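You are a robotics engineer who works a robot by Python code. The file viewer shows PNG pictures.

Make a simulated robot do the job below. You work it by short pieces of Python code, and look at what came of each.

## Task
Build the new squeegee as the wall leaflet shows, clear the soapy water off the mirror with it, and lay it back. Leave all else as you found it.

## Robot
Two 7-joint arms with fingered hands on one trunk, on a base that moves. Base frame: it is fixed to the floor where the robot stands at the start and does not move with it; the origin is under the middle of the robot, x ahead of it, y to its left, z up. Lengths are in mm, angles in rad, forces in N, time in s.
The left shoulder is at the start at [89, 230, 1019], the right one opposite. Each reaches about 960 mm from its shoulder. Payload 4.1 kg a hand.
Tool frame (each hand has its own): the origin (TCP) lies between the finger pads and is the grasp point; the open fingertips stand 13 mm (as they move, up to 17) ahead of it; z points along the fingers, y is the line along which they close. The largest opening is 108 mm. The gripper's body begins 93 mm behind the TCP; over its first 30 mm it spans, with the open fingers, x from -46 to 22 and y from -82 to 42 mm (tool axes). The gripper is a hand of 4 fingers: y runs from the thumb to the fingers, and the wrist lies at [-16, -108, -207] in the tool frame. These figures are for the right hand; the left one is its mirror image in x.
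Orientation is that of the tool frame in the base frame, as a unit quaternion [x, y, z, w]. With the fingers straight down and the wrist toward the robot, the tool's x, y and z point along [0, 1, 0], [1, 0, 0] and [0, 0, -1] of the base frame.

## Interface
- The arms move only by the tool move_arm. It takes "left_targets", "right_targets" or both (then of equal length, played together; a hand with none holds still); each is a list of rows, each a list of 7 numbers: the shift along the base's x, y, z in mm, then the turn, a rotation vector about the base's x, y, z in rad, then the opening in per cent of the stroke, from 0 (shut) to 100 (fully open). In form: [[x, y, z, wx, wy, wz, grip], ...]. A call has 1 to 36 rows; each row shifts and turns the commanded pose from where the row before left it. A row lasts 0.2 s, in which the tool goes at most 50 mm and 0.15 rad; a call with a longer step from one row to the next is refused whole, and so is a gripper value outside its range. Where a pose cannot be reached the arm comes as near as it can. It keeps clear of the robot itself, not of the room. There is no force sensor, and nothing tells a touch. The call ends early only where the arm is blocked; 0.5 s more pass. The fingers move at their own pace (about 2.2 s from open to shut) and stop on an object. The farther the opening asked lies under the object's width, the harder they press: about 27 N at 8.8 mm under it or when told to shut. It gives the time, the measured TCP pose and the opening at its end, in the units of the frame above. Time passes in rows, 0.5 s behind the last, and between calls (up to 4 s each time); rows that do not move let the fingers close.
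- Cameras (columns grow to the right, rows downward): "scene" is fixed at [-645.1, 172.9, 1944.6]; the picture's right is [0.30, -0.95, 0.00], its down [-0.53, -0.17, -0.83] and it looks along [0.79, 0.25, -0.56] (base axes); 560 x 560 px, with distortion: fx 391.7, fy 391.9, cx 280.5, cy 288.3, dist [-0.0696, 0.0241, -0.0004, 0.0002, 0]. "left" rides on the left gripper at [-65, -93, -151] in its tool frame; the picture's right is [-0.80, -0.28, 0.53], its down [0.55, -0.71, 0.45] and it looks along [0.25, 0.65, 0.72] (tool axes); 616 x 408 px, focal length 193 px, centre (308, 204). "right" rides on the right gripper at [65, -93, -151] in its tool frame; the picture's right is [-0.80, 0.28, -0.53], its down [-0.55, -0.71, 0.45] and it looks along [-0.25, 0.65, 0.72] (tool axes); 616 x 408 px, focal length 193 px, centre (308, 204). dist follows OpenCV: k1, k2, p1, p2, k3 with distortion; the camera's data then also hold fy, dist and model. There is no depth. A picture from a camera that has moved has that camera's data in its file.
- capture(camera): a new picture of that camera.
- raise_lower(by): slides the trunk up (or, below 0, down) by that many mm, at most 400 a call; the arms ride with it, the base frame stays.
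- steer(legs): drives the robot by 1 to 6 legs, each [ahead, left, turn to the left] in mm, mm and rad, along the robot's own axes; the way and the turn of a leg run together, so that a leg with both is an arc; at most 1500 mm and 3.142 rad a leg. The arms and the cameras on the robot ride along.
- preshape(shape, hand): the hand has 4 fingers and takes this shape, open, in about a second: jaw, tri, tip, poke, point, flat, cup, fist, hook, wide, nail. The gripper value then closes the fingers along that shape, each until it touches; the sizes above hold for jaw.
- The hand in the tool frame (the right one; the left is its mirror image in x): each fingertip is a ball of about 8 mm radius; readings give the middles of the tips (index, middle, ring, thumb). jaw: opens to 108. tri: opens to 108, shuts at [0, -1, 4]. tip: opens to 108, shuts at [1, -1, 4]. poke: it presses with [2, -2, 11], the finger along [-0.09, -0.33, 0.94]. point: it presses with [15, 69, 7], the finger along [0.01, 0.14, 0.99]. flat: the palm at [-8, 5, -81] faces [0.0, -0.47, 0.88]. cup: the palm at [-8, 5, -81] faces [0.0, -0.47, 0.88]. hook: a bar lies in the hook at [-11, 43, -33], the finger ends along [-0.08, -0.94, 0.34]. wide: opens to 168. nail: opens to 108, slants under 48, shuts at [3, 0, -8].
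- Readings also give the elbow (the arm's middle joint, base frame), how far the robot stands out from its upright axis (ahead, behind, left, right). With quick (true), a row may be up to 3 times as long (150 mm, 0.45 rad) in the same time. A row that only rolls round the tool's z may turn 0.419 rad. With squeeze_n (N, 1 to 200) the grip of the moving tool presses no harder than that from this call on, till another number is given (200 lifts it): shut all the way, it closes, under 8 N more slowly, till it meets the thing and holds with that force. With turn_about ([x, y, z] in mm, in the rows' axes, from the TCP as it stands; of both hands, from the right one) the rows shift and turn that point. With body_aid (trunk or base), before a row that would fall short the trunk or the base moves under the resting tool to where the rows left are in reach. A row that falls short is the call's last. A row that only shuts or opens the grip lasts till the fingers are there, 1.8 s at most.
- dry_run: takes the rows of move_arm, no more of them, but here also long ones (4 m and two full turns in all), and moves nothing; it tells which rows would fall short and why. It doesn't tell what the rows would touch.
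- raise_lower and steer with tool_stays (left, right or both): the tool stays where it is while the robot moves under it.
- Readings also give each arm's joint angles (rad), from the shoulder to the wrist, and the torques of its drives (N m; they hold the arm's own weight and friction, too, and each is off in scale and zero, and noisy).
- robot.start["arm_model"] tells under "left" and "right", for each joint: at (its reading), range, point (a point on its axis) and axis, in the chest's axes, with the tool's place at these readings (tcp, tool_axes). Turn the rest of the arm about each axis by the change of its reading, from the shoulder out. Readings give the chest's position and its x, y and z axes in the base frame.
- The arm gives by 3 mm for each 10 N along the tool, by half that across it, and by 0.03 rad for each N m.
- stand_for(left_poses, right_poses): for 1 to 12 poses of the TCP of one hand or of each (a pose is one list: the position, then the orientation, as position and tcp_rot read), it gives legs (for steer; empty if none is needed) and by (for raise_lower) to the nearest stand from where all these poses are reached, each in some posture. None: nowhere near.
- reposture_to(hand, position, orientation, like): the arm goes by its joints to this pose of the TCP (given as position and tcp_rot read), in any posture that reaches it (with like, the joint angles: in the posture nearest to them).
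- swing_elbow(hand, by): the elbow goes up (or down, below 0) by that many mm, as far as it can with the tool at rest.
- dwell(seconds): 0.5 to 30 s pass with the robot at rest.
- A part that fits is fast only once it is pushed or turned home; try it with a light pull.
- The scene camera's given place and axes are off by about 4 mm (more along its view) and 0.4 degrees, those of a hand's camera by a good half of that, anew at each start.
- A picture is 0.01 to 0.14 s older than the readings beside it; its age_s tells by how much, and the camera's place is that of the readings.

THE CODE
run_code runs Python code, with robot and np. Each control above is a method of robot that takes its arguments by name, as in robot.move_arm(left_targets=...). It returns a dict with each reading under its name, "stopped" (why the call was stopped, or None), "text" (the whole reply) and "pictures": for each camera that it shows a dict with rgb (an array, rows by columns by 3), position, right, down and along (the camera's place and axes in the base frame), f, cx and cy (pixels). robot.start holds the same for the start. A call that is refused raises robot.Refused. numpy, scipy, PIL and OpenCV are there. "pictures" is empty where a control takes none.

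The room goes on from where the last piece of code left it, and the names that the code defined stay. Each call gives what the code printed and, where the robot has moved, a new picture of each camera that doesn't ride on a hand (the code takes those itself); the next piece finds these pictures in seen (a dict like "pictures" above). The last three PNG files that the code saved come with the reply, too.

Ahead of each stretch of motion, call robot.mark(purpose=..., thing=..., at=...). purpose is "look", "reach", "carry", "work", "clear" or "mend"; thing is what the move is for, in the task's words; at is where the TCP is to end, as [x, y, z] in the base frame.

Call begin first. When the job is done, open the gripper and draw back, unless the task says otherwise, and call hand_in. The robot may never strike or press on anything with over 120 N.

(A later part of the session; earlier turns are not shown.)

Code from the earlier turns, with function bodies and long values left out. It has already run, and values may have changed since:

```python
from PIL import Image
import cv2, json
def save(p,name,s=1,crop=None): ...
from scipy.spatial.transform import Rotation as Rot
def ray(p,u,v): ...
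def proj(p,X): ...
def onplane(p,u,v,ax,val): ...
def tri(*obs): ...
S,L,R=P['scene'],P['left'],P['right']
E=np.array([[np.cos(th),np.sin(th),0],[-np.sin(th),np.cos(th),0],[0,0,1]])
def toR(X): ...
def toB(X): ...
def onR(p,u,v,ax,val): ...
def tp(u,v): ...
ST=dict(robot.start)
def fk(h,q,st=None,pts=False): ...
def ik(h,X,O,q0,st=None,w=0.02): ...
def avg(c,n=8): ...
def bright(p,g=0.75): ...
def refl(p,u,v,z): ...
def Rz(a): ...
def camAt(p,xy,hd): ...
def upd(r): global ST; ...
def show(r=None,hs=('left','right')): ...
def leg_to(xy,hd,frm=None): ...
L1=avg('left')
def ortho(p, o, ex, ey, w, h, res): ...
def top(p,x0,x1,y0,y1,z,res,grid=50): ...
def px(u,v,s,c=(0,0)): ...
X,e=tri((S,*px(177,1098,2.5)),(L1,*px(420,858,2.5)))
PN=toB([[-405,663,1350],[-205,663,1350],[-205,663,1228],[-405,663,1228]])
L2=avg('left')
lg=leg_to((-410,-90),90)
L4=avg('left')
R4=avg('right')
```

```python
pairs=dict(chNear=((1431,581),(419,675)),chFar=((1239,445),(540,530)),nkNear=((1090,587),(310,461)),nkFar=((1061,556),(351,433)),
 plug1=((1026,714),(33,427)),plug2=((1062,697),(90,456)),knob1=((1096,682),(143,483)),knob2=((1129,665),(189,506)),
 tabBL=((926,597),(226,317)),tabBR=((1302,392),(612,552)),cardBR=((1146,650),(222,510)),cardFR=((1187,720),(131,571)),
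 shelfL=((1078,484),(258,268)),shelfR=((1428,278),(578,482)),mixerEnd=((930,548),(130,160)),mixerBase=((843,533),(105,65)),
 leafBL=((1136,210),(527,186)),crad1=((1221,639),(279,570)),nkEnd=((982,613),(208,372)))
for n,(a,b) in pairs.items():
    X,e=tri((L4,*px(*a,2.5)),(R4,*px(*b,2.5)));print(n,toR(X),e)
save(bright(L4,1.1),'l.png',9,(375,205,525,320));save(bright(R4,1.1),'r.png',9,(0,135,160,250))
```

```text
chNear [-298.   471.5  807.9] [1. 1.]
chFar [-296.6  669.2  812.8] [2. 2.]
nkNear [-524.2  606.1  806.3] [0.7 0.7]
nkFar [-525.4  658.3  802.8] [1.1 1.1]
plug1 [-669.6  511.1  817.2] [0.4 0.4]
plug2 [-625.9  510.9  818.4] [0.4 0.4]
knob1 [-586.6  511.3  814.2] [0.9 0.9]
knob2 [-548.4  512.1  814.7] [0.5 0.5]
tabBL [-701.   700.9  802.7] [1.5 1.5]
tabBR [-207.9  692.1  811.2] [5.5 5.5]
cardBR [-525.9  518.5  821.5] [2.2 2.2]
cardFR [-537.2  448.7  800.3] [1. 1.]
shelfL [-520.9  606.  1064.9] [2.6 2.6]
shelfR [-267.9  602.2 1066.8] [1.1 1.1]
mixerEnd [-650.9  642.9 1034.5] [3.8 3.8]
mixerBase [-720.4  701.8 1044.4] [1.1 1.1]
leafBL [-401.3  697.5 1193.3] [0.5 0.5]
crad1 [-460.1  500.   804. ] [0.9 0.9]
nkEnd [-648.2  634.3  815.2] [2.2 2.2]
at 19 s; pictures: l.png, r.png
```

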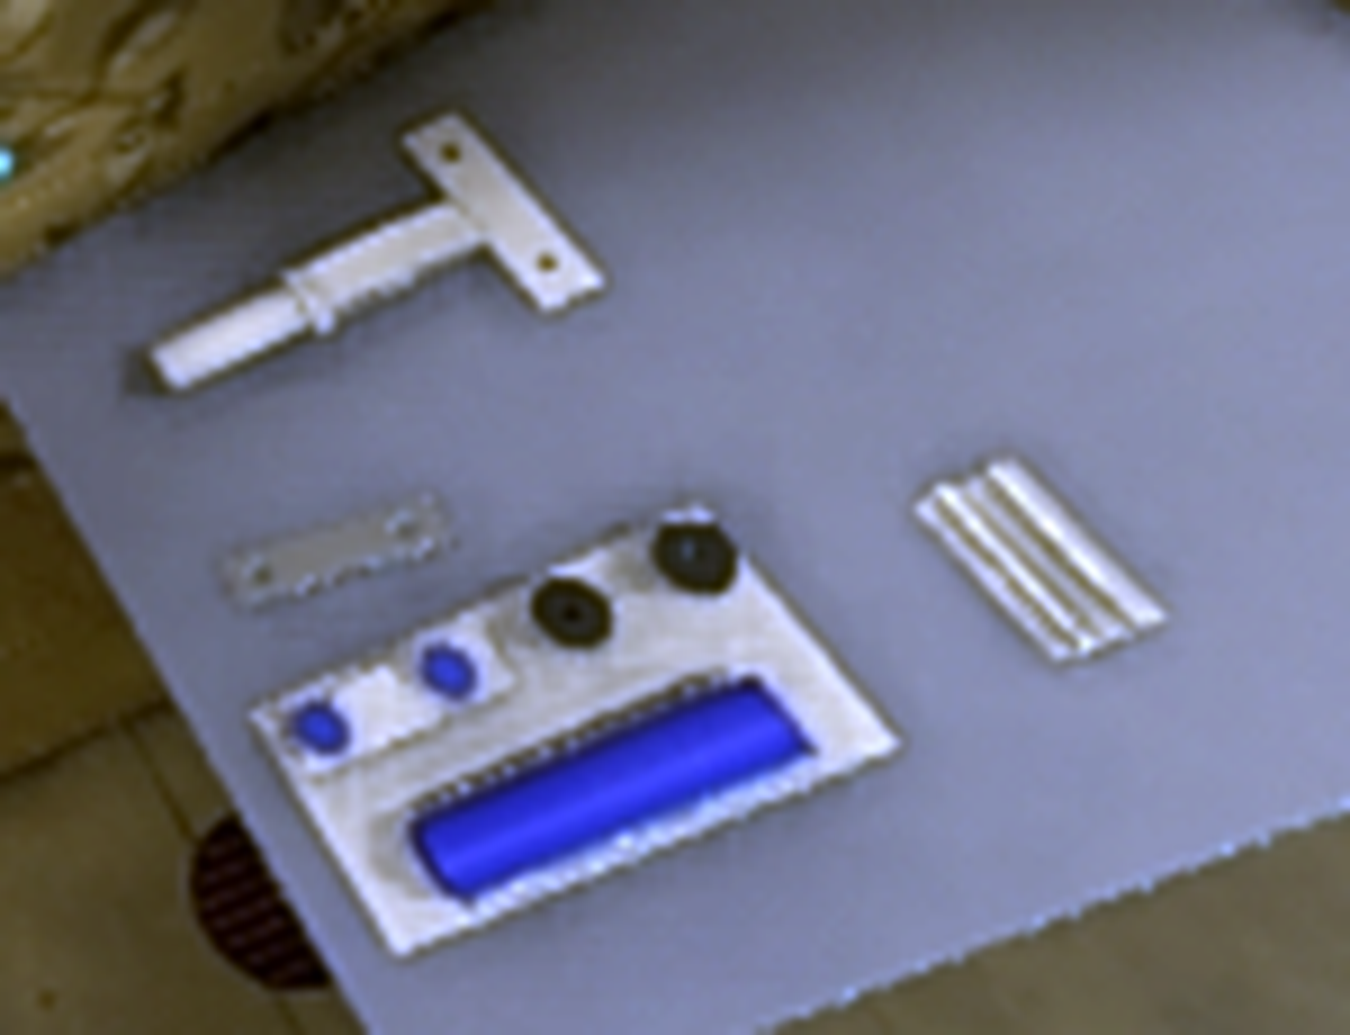

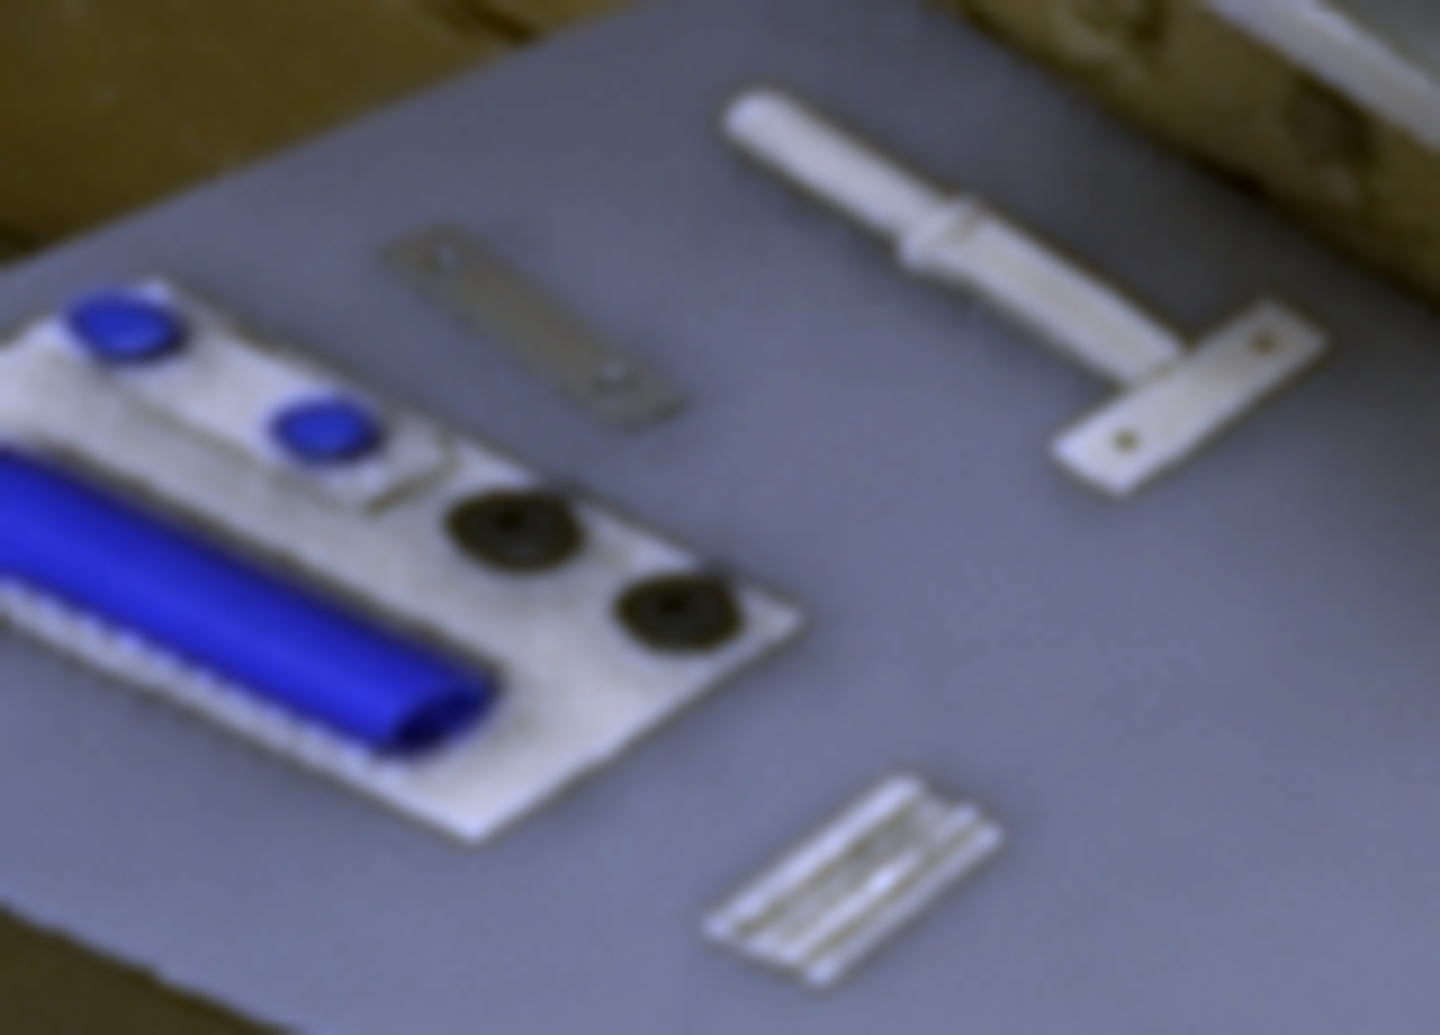

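```python
from scipy.spatial.transform import Slerp
from scipy.interpolate import PchipInterpolator
DR=np.array([[-1,0,0],[0,1,0],[0,0,-1.]]).T   # fingers down, wrist toward the robot, room axes
def Rx(a): return Rot.from_rotvec([a,0,0]).as_matrix()
def Ry(a): return Rot.from_rotvec([0,a,0]).as_matrix()
rad=np.radians
def OR(yaw=0,tilt=0,roll=0): return Rz(rad(yaw))@Rx(rad(tilt))@Ry(rad(roll))@DR
def pose(h):
    return toR(ST[h+'_position']),E@Rot.from_quat(ST[h+'_tcp_rot']).as_matrix()
GR={'left':100.,'right':100.}
def plan(h,wps,v=45,w=.13,start=None):
    # wps: list of (pos, O or None, grip or None); returns dense samples by "time" in rows
    p0,O0=start or pose(h);ps=[p0];Os=[O0];gs=[GR[h]];ts=[0]
    for wp in wps:
        p,O,g=(list(wp)+[None,None])[:3]
        p=np.array(p,float);O=Os[-1] if O is None else O;g=gs[-1] if g is None else g
        vv=wp[3] if len(wp)>3 else v
        dt=max(np.linalg.norm(p-ps[-1])/vv,Rot.from_matrix(O@Os[-1].T).magnitude()/w,.3)
        ps.append(p);Os.append(O);gs.append(g);ts.append(ts[-1]+dt)
    return np.array(ts),np.array(ps),Os,np.array(gs)
def sample(pl,n):
    ts,ps,Os,gs=pl;t=np.linspace(0,ts[-1],n+1)
    p=np.c_[[np.interp(t,ts,ps[:,i]) for i in range(3)]].T
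    O=Slerp(ts,Rot.from_matrix(np.array(Os)))(np.clip(t,0,ts[-1])).as_matrix()
    return p,O,np.interp(t,ts,gs)
def torows(p,O,g):
    return [[*map(float,toB(p[i+1]-p[i])),*map(float,toB(Rot.from_matrix(O[i+1]@O[i].T).as_rotvec())),float(np.clip(g[i+1],0,100))] for i in range(len(p)-1)]
BOX={'wall':([-1500,700,0],[1000,900,2500]),'soap':([-527,598,1040],[-262,700,1075]),'bottle':([-515,620,1060],[-425,690,1270]),
 'mixer':([-900,615,1010],[-645,700,1070]),'cupshelf':([-125,575,940],[290,700,985]),'cups':([-70,590,985],[270,700,1180]),'table':([-702,400,770],[-207,700,800])}
def spheres(h,q,st=None):
    X,O,ps=fk(h,q,st,True);sg=1 if h=='right' else -1
    a=ps[4]-ps[3];a/=np.linalg.norm(a);f=ps[4]+a*((ps[5]-ps[4])@a)
    out=[(ps[1]+(ps[3]-ps[1])*t,65,'upper') for t in(.5,1)]+[(ps[3]+(f-ps[3])*t,50,'fore') for t in(.25,.5,.75,1)]+[(ps[5],58,'wrist'),(ps[6],50,'wrist7')]
    out+=[(X+O@np.array([sg*x,y,z]),r,n) for x,y,z,r,n in[(65,-93,-151,25,'cam'),(-13,-40,-120,42,'body'),(-13,5,-90,38,'body'),(-13,35,-45,32,'fing')]]
    return [(toR(c),r,n) for c,r,n in out]
def clear(h,q,st=None):
    res=[]
    for c,r,n in spheres(h,q,st):
        for k,(lo,hi) in BOX.items():
            res.append((round(np.linalg.norm(c-np.clip(c,lo,hi))-r),n,k))
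    return min(res)
def check(h,p,O,q=None):
    q=np.array(ST[h+'_joint angles']) if q is None else q;worst=(999,)
    for a,b in zip(p,O):
        q,e=ik(h,toB(a),E.T@b,q);c=clear(h,q)
        if c<worst: worst=c+(a.round().tolist(),)
    print(h,'model end q',q.round(2).tolist(),'err',round(e,3),'elbow',toR(fk(h,q,pts=True)[2][3]).round(),'min clear',worst);return q
CMD={}
def go(left=None,right=None,dry=False,v=45,w=.13,hold=0,cmd=False,quiet=False,**kw):
    pls={h:plan(h,x,v,w,CMD[h] if (cmd is True or cmd==h) else None) for h,x in(('left',left),('right',right)) if x}
    n=max(int(np.ceil(p[0][-1]-1e-6)) for p in pls.values());a={};sm={}
    for h,pl in pls.items():
        sm[h]=sample(pl,n);rows=torows(*sm[h]);a[h+'_targets']=rows+[[0]*6+[rows[-1][6]]]*hold
    if dry:
        for h in sm: check(h,*sm[h][:2])
        r=robot.dry_run(**a);print(n,'rows',[l for l in r['text'].split('\n') if 'fingertips' not in l]);return
    r=upd(robot.move_arm(**a,**kw))
    for h in sm:
        GR[h]=sm[h][2][-1];CMD[h]=(sm[h][0][-1],sm[h][1][-1]);p,O=pose(h)
        if not quiet: print(h,'at',p,'err',p-CMD[h][0],'rot err deg',np.degrees(Rot.from_matrix(O@CMD[h][1].T).as_rotvec()),'gap',ST[h+'_finger_gap'],'q',ST[h+'_joint angles'],'clear',clear(h,ST[h+'_joint angles']))
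    ex=[l for l in r['text'].split('\n') if not l.startswith(('left_','right_','clock','trunk travel','robot x','stands','chest'))]
    if ex: print(ex)
    return r
go(left=[([-660,480,1100],OR(0),70),([-635,490,940],OR(0),40)],right=[([-250,470,1100],OR(45),80),([-293,490,900],OR(90),60)],dry=True)
```

```text
left model end q [0.78, 1.07, -1.25, 2.16, 0.4, -1.22, 1.46] err 0.0 elbow [-941.  209. 1191.] min clear (60, 'fing', 'mixer', [-640.0, 488.0, 970.0])
right model end q [1.27, 0.92, -1.65, 1.8, 1.84, -0.55, -0.71] err 0.0 elbow [  41.  317. 1285.] min clear (52, 'wrist7', 'soap', [-293.0, 490.0, 900.0])
13 rows ['every row is in reach']
at 19 s; pictures: scene
```

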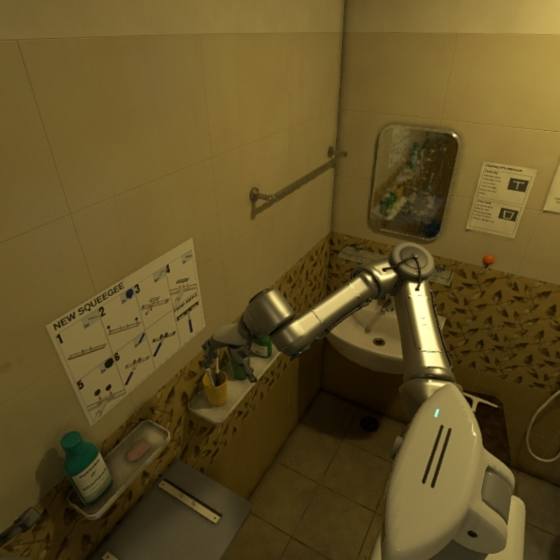

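```python
robot.mark(purpose='reach',thing='channel of the new squeegee and first blue plug',at=list(toB([-293,490,880])))
r=upd(robot.preshape(shape='tri',hand='left'));print(ST['left_fingertips'])
go(left=[([-660,480,1100],OR(0),70),([-630,500,910],OR(0),36)],right=[([-250,470,1100],OR(45),80),([-293,490,880],OR(90),55)])
print(ST['left_fingertips'],ST['right_fingertips']);show()
L5=avg('left');R5=avg('right')
save(bright(L5,1),'l.png',2.5);save(bright(R5,1),'r.png',2.5)
```

```text
[[-9.6, 61.0, 4.0], [11.2, 61.0, 3.5], [26.6, -8.2, -57.8], [6.7, -61.3, 2.6]]
left at [-632.8  499.3  911.6] err [-2.8 -0.7  1.6] rot err deg [ 0.  -0.1  0.2] gap 39.3 q [0.756, 1.023, -1.269, 2.093, 0.354, -1.19, 1.461] clear (65, 'fing', 'mixer')
right at [-291.7  488.1  880.1] err [ 1.3 -1.9  0.1] rot err deg [-0.4 -0.1 -0.1] gap 59.1 q [1.306, 0.895, -1.738, 1.78, 1.887, -0.471, -0.744] clear (56, 'wrist7', 'soap')
["left joints allow a turn about the tool's z of: [1.047, -1.571]", "right joints allow a turn about the tool's z of: [0.0, -2.793]"]
[[-9.1, 26.9, 4.2], [9.4, 26.6, 4.2], [26.8, -8.1, -60.2], [1.9, -27.8, 2.7]] [[8.2, 37.2, 4.3], [-10.3, 38.6, 3.3], [-26.9, 38.0, -0.3], [-3.9, -37.6, 4.0]]
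left R [-632.8  499.3  911.6] B [-511.9, 622.6, 911.6] q [0.105, 0.994, 0.0, 0.001] gap 39.3 
  joints [0.756, 1.023, -1.269, 2.093, 0.354, -1.19, 1.461] elbowR [-932.5  209.7 1173.2]
right R [-291.7  488.1  880.1] B [-181.0, 539.0, 880.1] q [-0.626, 0.779, -0.003, -0.002] gap 59.1 
  joints [1.306, 0.895, -1.738, 1.78, 1.887, -0.471, -0.744] elbowR [  33.1  324.9 1289.2]
baseR [-403.4  -92.7    0. ] 90.4 chest z 1307.7 out [658.0, 289.0, 590.0, 524.0] t 23.3
at 23 s; pictures: scene, l.png, r.png
```

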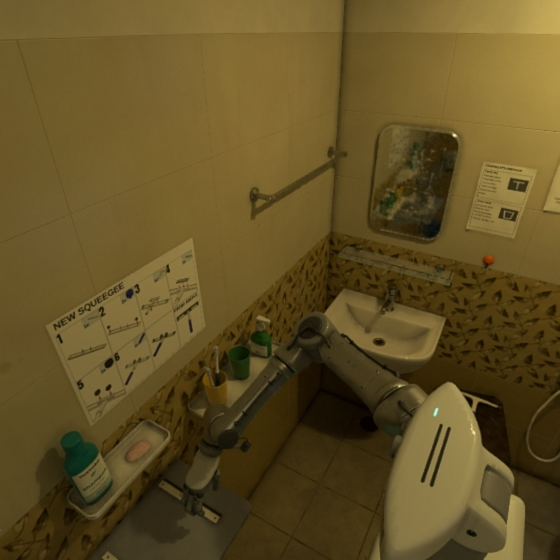

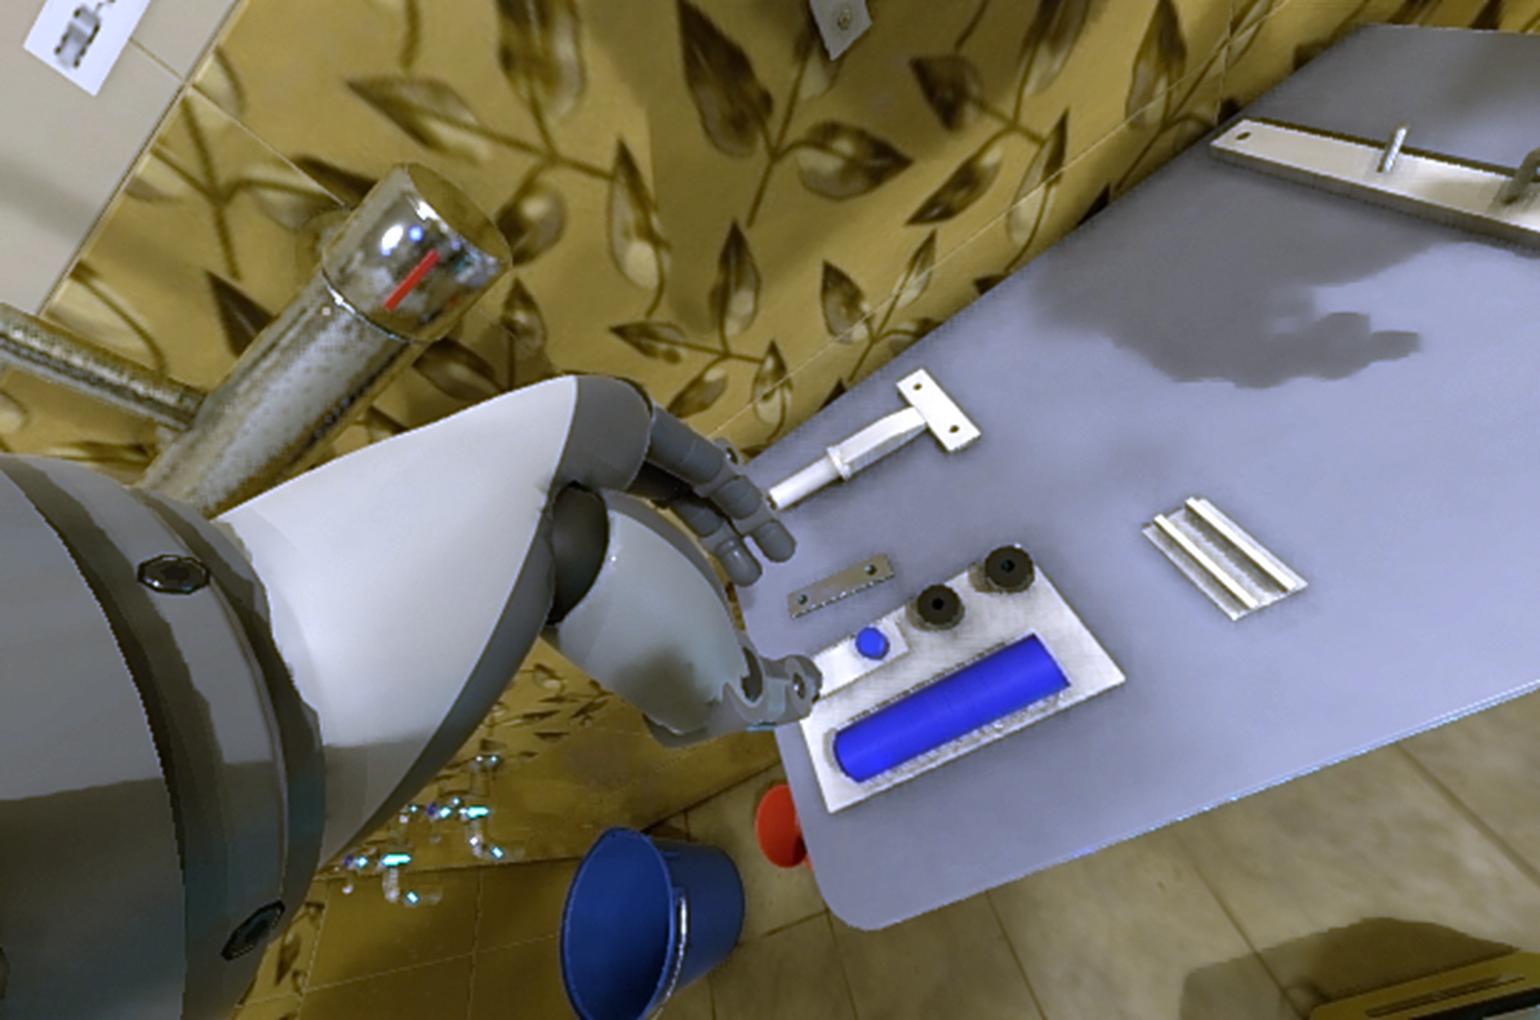

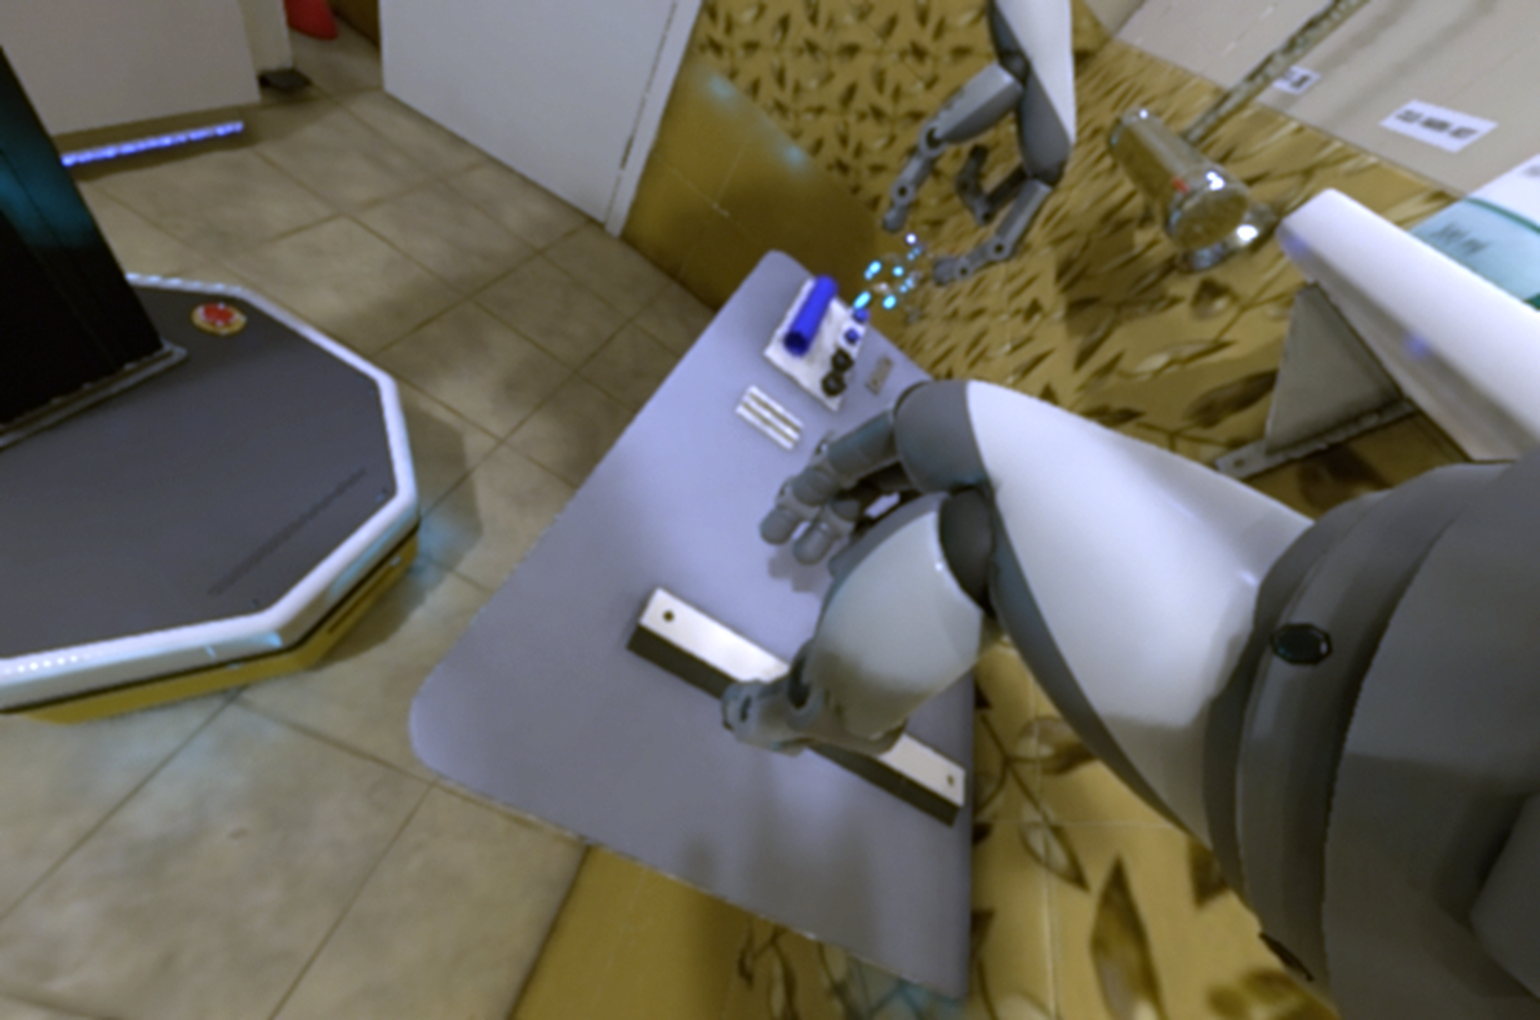

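```python
def spot(p,X,r=4,mode='dark',res=6,it=3):
    X=np.array(X,float)
    for k in range(it):
        R_=r*1.6;im=ortho(p,X+[-R_,R_,0],[1,0,0],[0,-1,0],2*R_,2*R_,res).astype(float)
        n=im.shape[0];g=(np.arange(n)+.5)/res-R_;U,V=np.meshgrid(g,-g);rr=np.hypot(U,V)
        if mode=='dark': a=im.sum(2);w=np.median(a[(rr>r)&(rr<R_)])-a
        elif mode=='blue': w=im[...,2]*2-im[...,0]*.9;w=w-np.median(w[(rr>r)&(rr<R_)])
        w=w*(rr<r*1.25);w=np.clip(w-.3*w.max(),0,None)
        X=X+[(w*U).sum()/w.sum(),(w*V).sum()/w.sum(),0]
    return proj(p,toB(X))[0],X
def sheet(items,name,half=16,s=10,cols=4,gam=1):
    # items: (label,p,centre room point or uv, [marks room points])
    tiles=[]
    for it in items:
        lab,p,c=it[:3];uv=proj(p,toB(c))[0] if len(c)==3 else np.array(c,float);u0,v0=np.round(uv).astype(int)-half
        im=Image.fromarray(p['rgb']).crop((u0,v0,u0+2*half,v0+2*half)).resize((2*half*s,2*half*s),Image.BICUBIC)
        a=np.array(im).astype(float)/[1,.85,.45];a=(a/np.percentile(a,99.8)).clip(0,1)**gam;a=np.ascontiguousarray((a*255).astype(np.uint8))
        step=5 if half<=24 else 10 if half<=50 else 20
        for u in range(-(-u0//step)*step,u0+2*half,step):
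            x=int((u-u0+.5)*s);cv2.line(a,(x,0),(x,6),(255,0,0));cv2.putText(a,str(u),(x-12,17),0,.35,(255,0,0))
        for v in range(-(-v0//step)*step,v0+2*half,step):
            y=int((v-v0+.5)*s);cv2.line(a,(0,y),(6,y),(255,0,0));cv2.putText(a,str(v),(7,y+4),0,.35,(255,0,0))
        for m in (it[3] if len(it)>3 else []):
            m=np.array(m,float)
            if m.ndim==1:
                q=proj(p,toB(m))[0] if len(m)==3 else m;cv2.drawMarker(a,tuple(np.round((q-[u0,v0]+.5)*s).astype(int).tolist()),(0,255,0),0,8,1)
            else:
                q=(proj(p,toB(m))-[u0,v0]+.5)*s;cv2.polylines(a,[np.round(q).astype(np.int32)],False,(255,60,0),1,cv2.LINE_AA)
        cv2.putText(a,f'{lab} {u0},{v0}',(30,2*half*s-6),0,.45,(255,255,0));tiles.append(a)
    cols=min(cols,len(tiles))
    while len(tiles)%cols: tiles.append(tiles[0]*0)
    Image.fromarray(np.vstack([np.hstack(tiles[i:i+cols]) for i in range(0,len(tiles),cols)])).save(name)
V=dict(L4=L4,R4=R4,L5=L5,R5=R5)
F=dict(chNear=([-298,471.5,808],'L4 R4 R5'),chFar=([-297,669,810],'L4 R4 L5 R5'),nkNear=([-524,606,805],'L4 R4 L5'),nkFar=([-524.5,656,805],'L4 R4 L5'))
OBS={}
for n,(X,vs) in F.items():
    ob=[]
    for v in vs.split():
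        uv,Y=spot(V[v],X,4.5);ob.append((V[v],*uv));OBS[n,v]=uv
    Xb,e=tri(*ob);print(n,toR(Xb),e)
ob=[]
for v in V:
    uv,Y=spot(V[v],[-626,511,817],11,'blue');ob.append((V[v],*uv));OBS['plug2',v]=uv;print(v,Y)
Xb,e=tri(*ob);print('plug2',toR(Xb),e)
sheet([('card',L5,[-600,505,810])],'a.png',half=70,s=10)
sheet([('neck',L5,[-585,632,810]),('chan',L5,[-298,610,810]),('chanR',R5,[-295,480,808]),('cardR',R5,[-600,505,810])],'b.png',half=50,s=7,cols=2)
```

```text
chNear [-300.2  471.5  812.4] [1.6 2.3 1.1]
chFar [-299.2  668.3  812.6] [0.4 2.  0.6 2. ]
nkNear [-523.7  608.5  806.5] [0.6 1.  0.5]
nkFar [-523.8  657.2  807. ] [0.5 1.3 0.9]
L4 [-626.3  509.4  817. ]
R4 [-627.5  511.4  817. ]
L5 [-627.7  509.7  817. ]
R5 [-645.7  510.7  817. ]
plug2 [-625.4  507.9  824.8] [1.  3.3 1.4 2. ]
at 23 s; pictures: a.png, b.png
```

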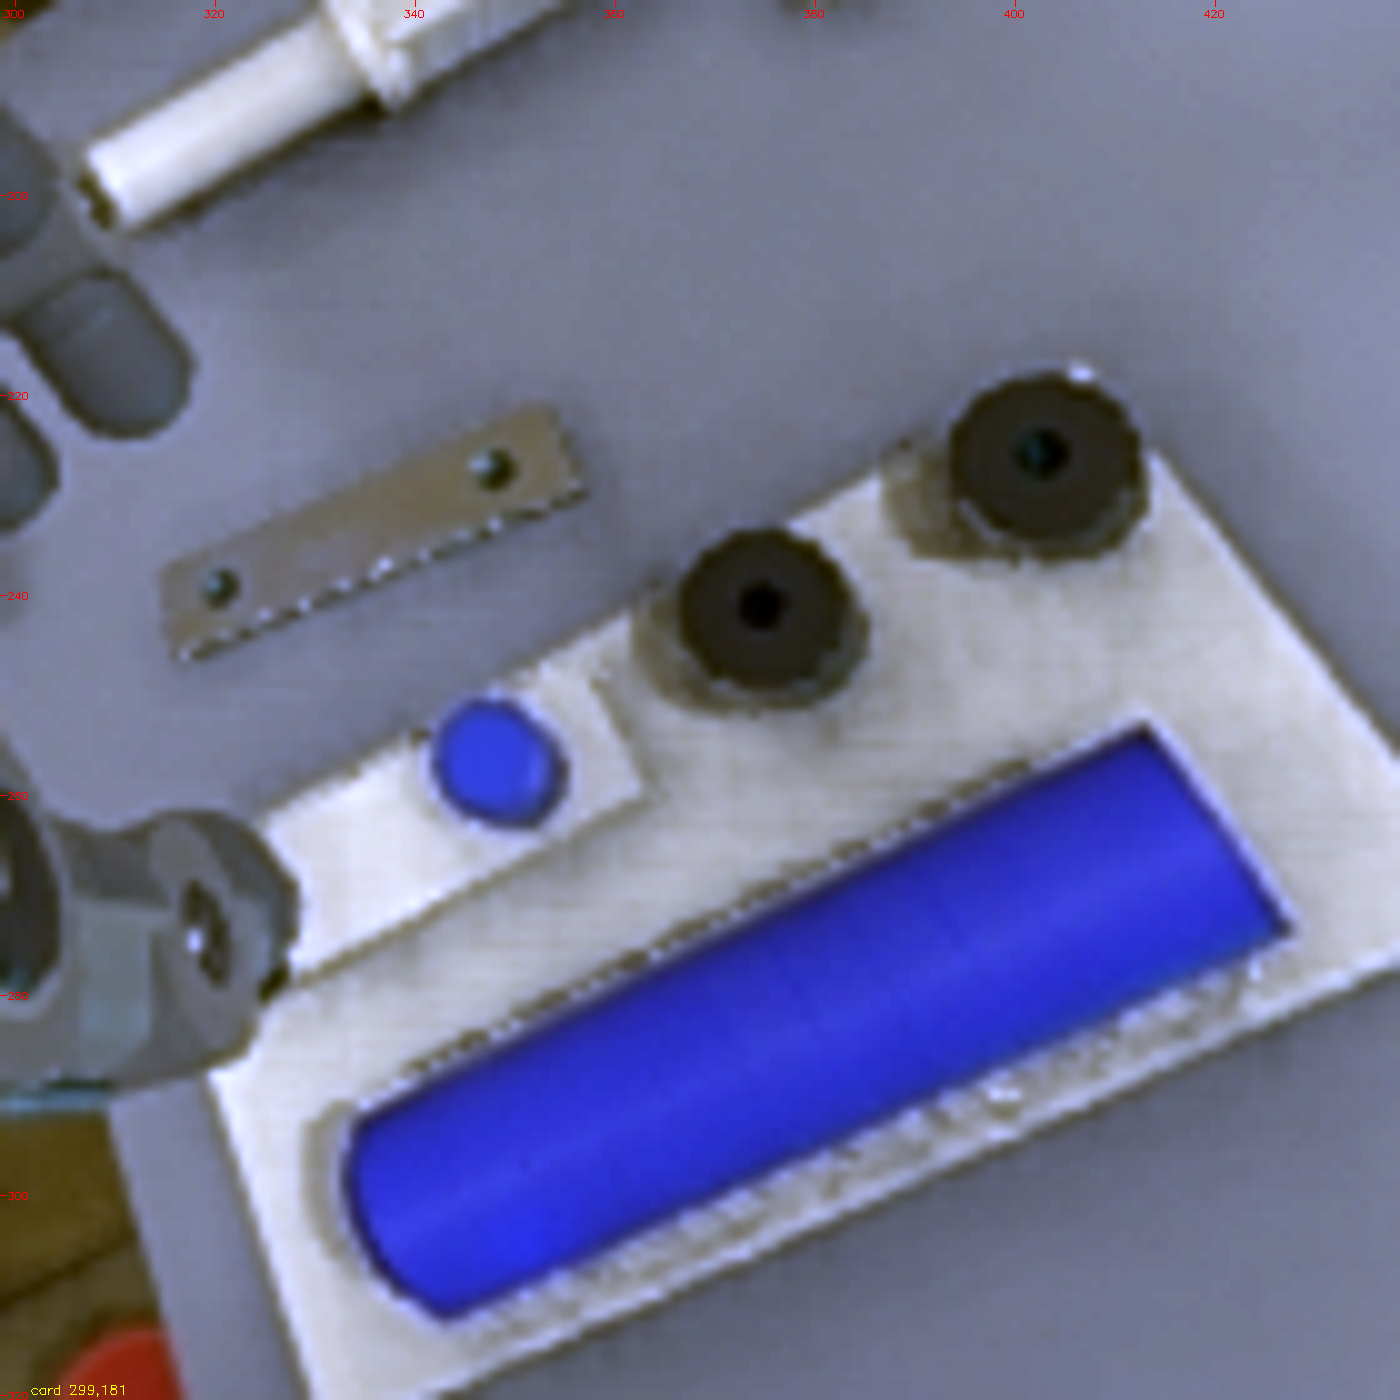

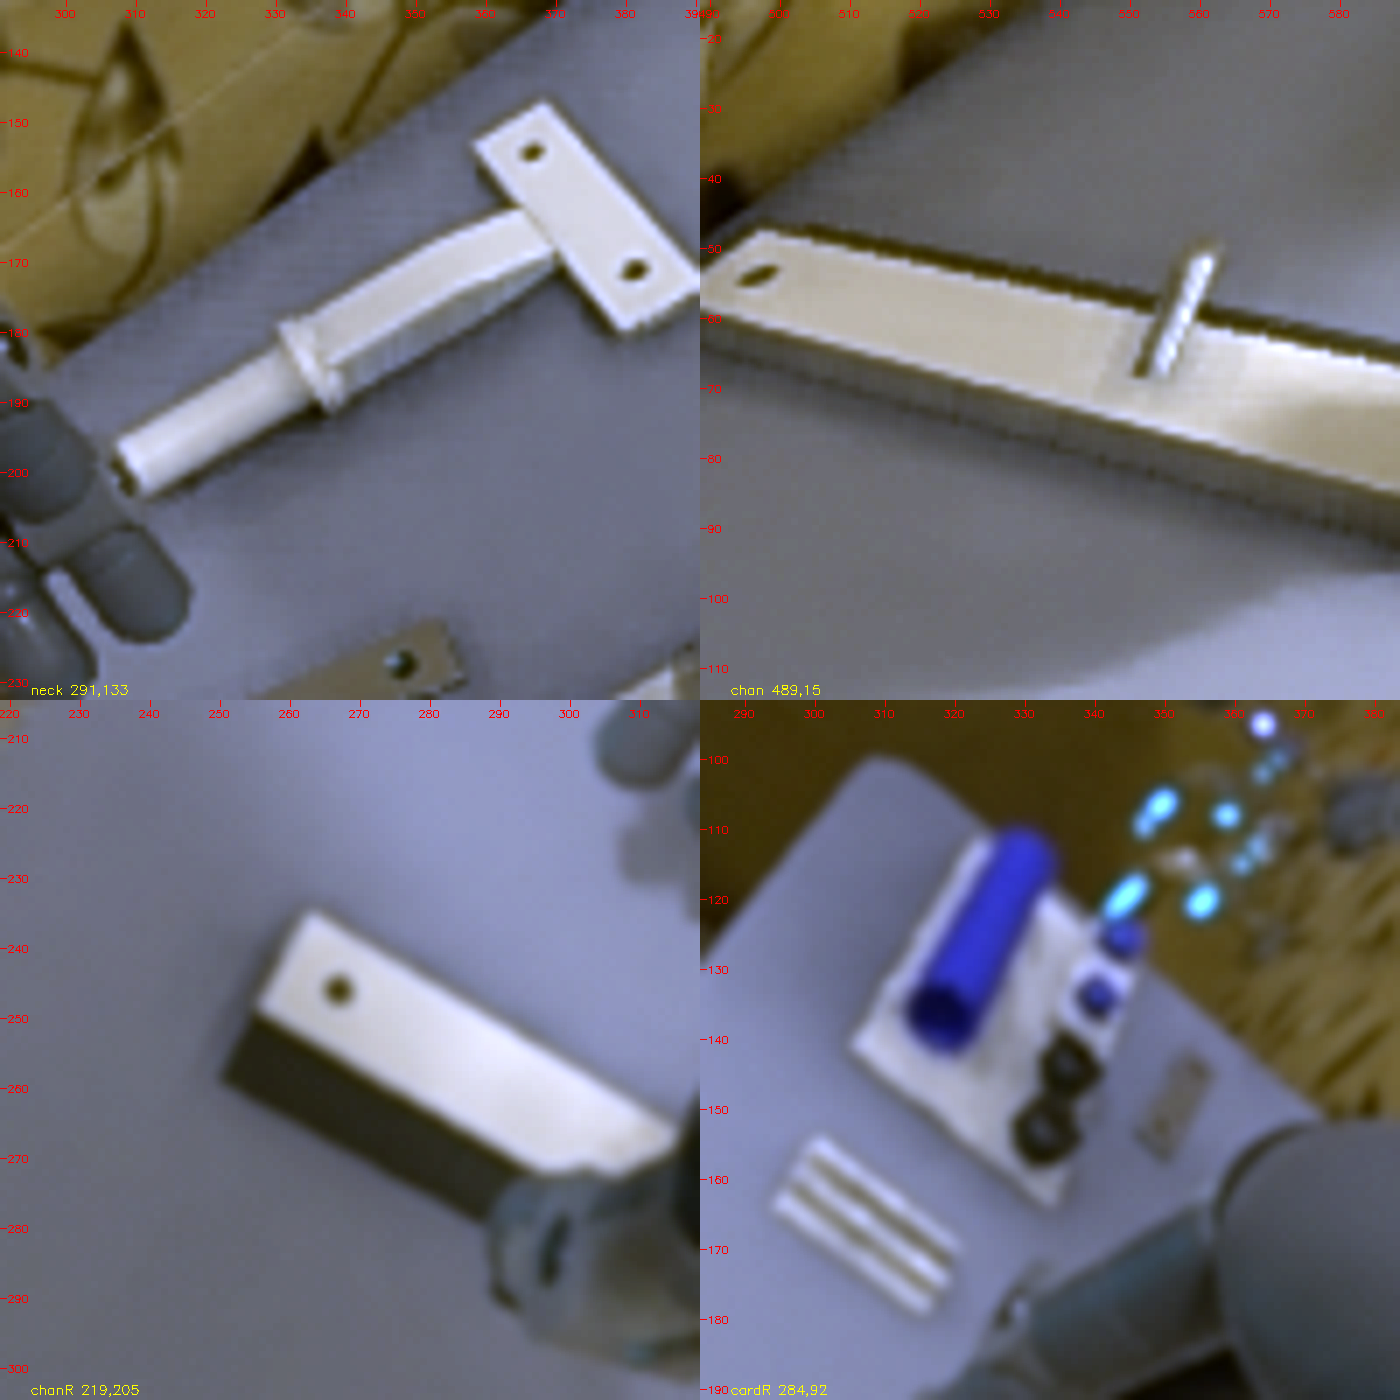

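```python
CAL={'left':np.zeros(6),'right':np.zeros(6)}
RAW={}
def corr(p,c):
    q=dict(p);M=np.c_[p['right'],p['down'],p['along']];u,s,vt=np.linalg.svd(M);M=u@vt
    q['position']=p['position']+M@c[:3];M=M@Rot.from_rotvec(c[3:]/1000).as_matrix()
    q['right'],q['down'],q['along']=M.T;q['cx']=307.5;q['cy']=203.5;return q
def hand(n): return 'left' if n[0]=='L' else 'right'
for n in V: RAW[n]=V[n]
VC={n:np.zeros(6) for n in RAW}
def cam(n): return corr(RAW[n],CAL[hand(n)]+VC.get(n,np.zeros(6)))
def gray(im): return cv2.cvtColor(im,cv2.COLOR_RGB2GRAY).astype(np.float32)
PLANES={'wall':([-1000,700,1500],[1,0,0],[0,0,-1],1200,900,.6),'floor':([-1200,700,0],[1,0,0],[0,-1,0],1700,1300,.25),'tab':([-720,700,803],[1,0,0],[0,-1,0],540,320,1.2)}
PTS={};PLN={}
def seeds(n,pl,tag,N=120):
    o,ex,ey,w,h,res=PLANES[pl];g=gray(ortho(cam(n),o,ex,ey,w,h,res));m=cv2.erode((g>0).astype(np.uint8),np.ones((29,29)))
    c=cv2.goodFeaturesToTrack(cv2.GaussianBlur(g,(0,0),1.2),N,.02,16,mask=m,blockSize=9)
    for i,(u,v) in enumerate(c[:,0]):
        X=np.array(o)+np.array(ex)*(u+.5)/res+np.array(ey)*(v+.5)/res;k=f'{pl}{tag}{i}';PTS[k]=X;PLN[k]=(pl,n);OBS[k,n]=proj(cam(n),toB(X))[0]
def track(n,thr=.9):
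    p=cam(n);cnt=0
    for k,(pl,ref) in PLN.items():
        if ref==n: continue
        o,ex,ey,w,h,res=PLANES[pl];ex=np.array(ex,float);ey=np.array(ey,float);pr=cam(ref)
        ax=1 if pl=='wall' else 2;X=onR(pr,*OBS[k,ref],ax,PTS[k][ax]);uv=proj(p,toB(X))[0]
        if not(8<uv[0]<608 and 8<uv[1]<400) or (toB(X)-p['position'])@p['along']<20: continue
        a=13/res;b=20/res
        T=gray(ortho(pr,X-a*ex-a*ey,ex,ey,2*a+1e-6,2*a+1e-6,res));I=gray(ortho(p,X-b*ex-b*ey,ex,ey,2*b+1e-6,2*b+1e-6,res))
        if T.min()==0 or I.min()==0: continue
        c=cv2.matchTemplate(cv2.GaussianBlur(I,(0,0),1),cv2.GaussianBlur(T,(0,0),1),cv2.TM_CCOEFF_NORMED);j,i=np.unravel_index(c.argmax(),c.shape)
        if c.max()<thr or min(i,j)<1 or max(i,j)>=c.shape[0]-1: continue
        Hs=np.array([[c[j,i+1]-2*c[j,i]+c[j,i-1],(c[j+1,i+1]+c[j-1,i-1]-c[j+1,i-1]-c[j-1,i+1])/4],[0,c[j+1,i]-2*c[j,i]+c[j-1,i]]]);Hs[1,0]=Hs[0,1]
        if np.linalg.eigvalsh(-Hs)[0]<.008: continue
        d=-np.linalg.solve(Hs,[(c[j,i+1]-c[j,i-1])/2,(c[j+1,i]-c[j-1,i])/2])+[i-7,j-7]
        OBS[k,n]=proj(p,toB(X+(ex*d[0]+ey*d[1])/res))[0];cnt+=1
    return cnt
for n in V:
    seeds(n,'wall',n);seeds(n,'floor',n,50);seeds(n,'tab',n,25)
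for n in V: print(n,track(n))
from collections import Counter
print(Counter((PLN[k][0],PLN[k][1],n) for k,n in OBS if k in PLN and PLN[k][1]!=n))
```

```text
L4 62
R4 42
L5 23
R5 24
Counter({('wall', 'R4', 'L4'): 15, ('wall', 'L5', 'L4'): 14, ('tab', 'R4', 'L4'): 13, ('wall', 'L4', 'R4'): 11, ('tab', 'L5', 'L4'): 10, ('tab', 'L5', 'R4'): 10, ('wall', 'L5', 'R5'): 10, ('tab', 'L4', 'R4'): 9, ('tab', 'R4', 'L5'): 8, ('wall', 'R5', 'L4'): 7, ('tab', 'L4', 'L5'): 7, ('wall', 'R5', 'R4'): 6, ('wall', 'R5', 'L5'): 6, ('wall', 'R4', 'R5'): 6, ('wall', 'L4', 'R5'): 3, ('wall', 'L5', 'R4'): 2, ('wall', 'L4', 'L5'): 2, ('floor', 'R4', 'L4'): 1, ('floor', 'L5', 'L4'): 1, ('floor', 'R5', 'L4'): 1, ('floor', 'L4', 'R4'): 1, ('floor', 'L5', 'R4'): 1, ('floor', 'R5', 'R4'): 1, ('tab', 'R5', 'R4'): 1, ('floor', 'L4', 'R5'): 1, ('tab', 'L4', 'R5'): 1, ('floor', 'R4', 'R5'): 1, ('tab', 'R4', 'R5'): 1, ('floor', 'L5', 'R5'): 1})
at 23 s; pictures: none, as the robot has not moved
```

```python
from scipy.sparse import lil_matrix
OBS.pop(('plug2','R5'),None)
def BA(views=None,sv=(.4,1.2),verbose=True):
    views=views or list(RAW)
    cn=Counter(k for k,n in OBS if n in views);ks=[k for k in cn if cn[k]>=2];ki={k:i for i,k in enumerate(ks)}
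    for k in ks:
        if k not in PTS: PTS[k]=toR(tri(*[(cam(n),*OBS[k,n]) for n in views if (k,n) in OBS])[0])
    ob={n:[k for k in ks if (k,n) in OBS] for n in views};idx={n:np.array([ki[k] for k in ob[n]],int) for n in views};uv={n:np.array([OBS[k,n] for k in ob[n]]).reshape(-1,2) for n in views}
    wi=np.array([ki[k] for k in ks if k.startswith('wall')],int);nv=len(views);o=12+6*nv+3
    x=np.r_[CAL['left'],CAL['right'],np.concatenate([VC.get(n,np.zeros(6)) for n in views]),700,0,0,np.concatenate([PTS[k] for k in ks])]
    X0=x[o:].reshape(-1,3).copy()
    def f(x):
        X=x[o:].reshape(-1,3);r=[]
        for j,n in enumerate(views):
            c=x[:6] if n[0]=='L' else x[6:12]
            if len(idx[n]): r.append(((proj(corr(RAW[n],c+x[12+6*j:18+6*j]),toB(X[idx[n]]))-uv[n])/.25).ravel())
        r.append((X[wi,1]-x[o-3]-x[o-2]*(X[wi,0]+450)/1000-x[o-1]*(X[wi,2]-1000)/1000)/1.5)
        nr=sum(len(a) for a in r)
        r+= [x[:12]/np.tile([1.5]*3+[3]*3,2),x[12:o-3]/np.tile([sv[0]]*3+[sv[1]]*3,nv),[x[o-1]/.5],(X-X0).ravel()/200]
        return np.concatenate(r),nr
    r0,nr=f(x)
    for it in range(12):
        r,_=f(x);J=np.zeros((len(r),len(x)))
        for i in range(o):
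            d=x.copy();d[i]+=1e-3;J[:,i]=(f(d)[0]-r)/1e-3
        own=np.concatenate([np.repeat(idx[n],2) for n in views]+[wi,-np.ones(12+6*nv+1,int),np.repeat(np.arange(len(ks)),3)]);m=own>=0
        for a in range(3):
            d=x.copy();d[o+a::3]+=1e-3;J[np.where(m)[0],o+3*own[m]+a]=((f(d)[0]-r)/1e-3)[m]
        w=np.ones(len(r));w[:nr]=1/np.sqrt(1+(r[:nr]/(4 if it<2 else 1.5))**2)
        from scipy.sparse import csr_matrix;from scipy.sparse.linalg import spsolve
        Jw=csr_matrix(J*w[:,None]);N=(Jw.T@Jw).tocsc();dx=spsolve(N,-Jw.T@(r*w));x=x+dx
        if np.abs(dx[:o]).max()<.01: break
    CAL['left']=x[:6].copy();CAL['right']=x[6:12].copy()
    for j,n in enumerate(views): VC[n]=x[12+6*j:18+6*j].copy()
    for k in ks: PTS[k]=x[o+3*ki[k]:o+3*ki[k]+3].copy()
    r,_=f(x)
    if verbose:
        sd=np.sqrt(np.diag(spsolve(N,np.eye(len(x))[:,:12])[:12]))
        print('median px',np.median(np.abs(r[:nr]))*.25,'n',nr,'wall',x[o-3:o]);print('CAL',CAL,'sd',sd)
        for n in views: print(n,len(idx[n]),VC[n])
        for k in ks:
            if k not in PLN: print(k,PTS[k],[(n,(proj(cam(n),toB(PTS[k]))[0]-OBS[k,n]).round(1).tolist()) for n in views if (k,n) in OBS])
BA()
print('floor z',np.median([PTS[k][2] for k in PLN if k.startswith('floor') and PTS[k][2]!=0]))
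```

```text
median px 0.049698396151683255 n 607 wall [698.7  -8.6  -0.1]
CAL {'left': array([-0.5,  0.1,  1.3, -2.2, -0.4, -0.1]), 'right': array([-1.4, -1.4, -1.3, -2.9, -3.9,  0.5])} sd [0.9 0.9 1.  1.6 1.4 1.6 0.8 0.7 0.9 1.4 1.3 1.6]
L4 93 [ 0.2 -0.1 -0.1 -0.2 -0.4 -0.7]
R4 82 [-0.  -0.   0.1  0.  -0.1  0. ]
L5 58 [-0.2  0.1  0.2 -0.2  0.3  0.7]
R5 40 [-0.1 -0.  -0.1 -0.5 -0.6  0. ]
chNear [-301.3  470.   809.1] [('L4', [-0.0, -0.1]), ('R4', [-0.2, -0.0]), ('R5', [-0.0, 0.0])]
chFar [-300.   668.   809.5] [('L4', [-0.1, 0.0]), ('R4', [0.0, 0.0]), ('L5', [0.1, 0.1]), ('R5', [0.1, -0.0])]
nkNear [-525.3  605.6  807.4] [('L4', [0.1, -0.0]), ('R4', [0.0, 0.1]), ('L5', [-0.1, -0.0])]
nkFar [-525.3  654.2  807. ] [('L4', [0.1, 0.0]), ('R4', [0.0, 0.4]), ('L5', [-0.2, -0.0])]
plug2 [-627.5  507.2  821.1] [('L4', [-0.1, -0.0]), ('R4', [-0.1, 0.1]), ('L5', [0.0, -0.1])]
floor z 4.439410705844074
at 23 s; pictures: none, as the robot has not moved
```

```python
STS={'L5':dict(ST),'R5':dict(ST)}
def tips(h,st=None):
    st=st or ST;O=E@Rot.from_quat(st[h+'_tcp_rot']).as_matrix();return toR(st[h+'_position'])+np.array(st[h+'_fingertips'])@O.T
def ball(p,c,r=8):
    d=c-toR(p['position']);D=np.linalg.norm(d);d=d/D;a=np.cross(d,[0,0,1.]);a/=np.linalg.norm(a);b=np.cross(d,a);t=np.linspace(0,2*np.pi,40)[:,None]
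    return c+r*(a*np.cos(t)+b*np.sin(t))
def circ(c,r,ax=2):
    t=np.linspace(0,2*np.pi,40)[:,None];e=np.delete(np.eye(3),ax,0);return np.array(c,float)+r*(e[0]*np.cos(t)+e[1]*np.sin(t))
l5,r5=cam('L5'),cam('R5');tl,tr=tips('left'),tips('right')
sheet([('L own',l5,tl[[0,1,3]].mean(0),[ball(l5,c) for c in tl]),('R own',r5,tr[[0,1,3]].mean(0),[ball(r5,c) for c in tr]),('R sees L',r5,tl[[0,1,3]].mean(0),[ball(r5,c) for c in tl]),
 ('chan',r5,[-295,480,808],[np.array([[-312.3,520,809.3],[-312.3,459,809.3],[-290.3,459,809.3],[-290.3,520,809.3]]),circ(PTS['chNear'],2.2)])],'a.png',half=50,s=7,cols=2)
for uv in [(250,258.5),(285,277)]: print('rubber edge',[onR(r5,*uv,2,z) for z in(800,803,806,809)])
for uv in [(263,234),(255,248)]: print('corner',onR(r5,*uv,2,809.3))
print('back bottom',[onR(l5,540,79.5,2,z) for z in(798,800,802)],'back top',onR(l5,540,72.3,2,809.3),'front top',onR(l5,540,56,2,809.3),'rubber',[onR(l5,540,53.8,2,z) for z in(800,803,806,809)])
print('stud base',onR(l5,553.7,67.5,2,809.3),'top',onR(l5,561,50.3,0,-300.5))
```

```text
rubber edge [array([-281.2,  460.2,  800. ]), array([-280.1,  459.7,  803. ]), array([-279.1,  459.2,  806. ]), array([-278. ,  458.7,  809. ])]
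rubber edge [array([-281.7,  510.5,  800. ]), array([-280.6,  509.3,  803. ]), array([-279.6,  508.2,  806. ]), array([-278.5,  507.1,  809. ])]
corner [-312.6  458.6  809.3]
corner [-291.6  458.   809.3]
back bottom [array([-307.8,  596.7,  798. ]), array([-309.8,  595.3,  800. ]), array([-311.8,  593.9,  802. ])] back top [-310.2  597.9  809.3] front top [-289.3  619.7  809.3] rubber [array([-276. ,  630.7,  800. ]), array([-279.3,  628.2,  803. ]), array([-282.7,  625.6,  806. ]), array([-286. ,  623.1,  809. ])]
stud base [-300.2  592.7  809.3] top [-300.5  592.2  830. ]
at 23 s; pictures: a.png
```

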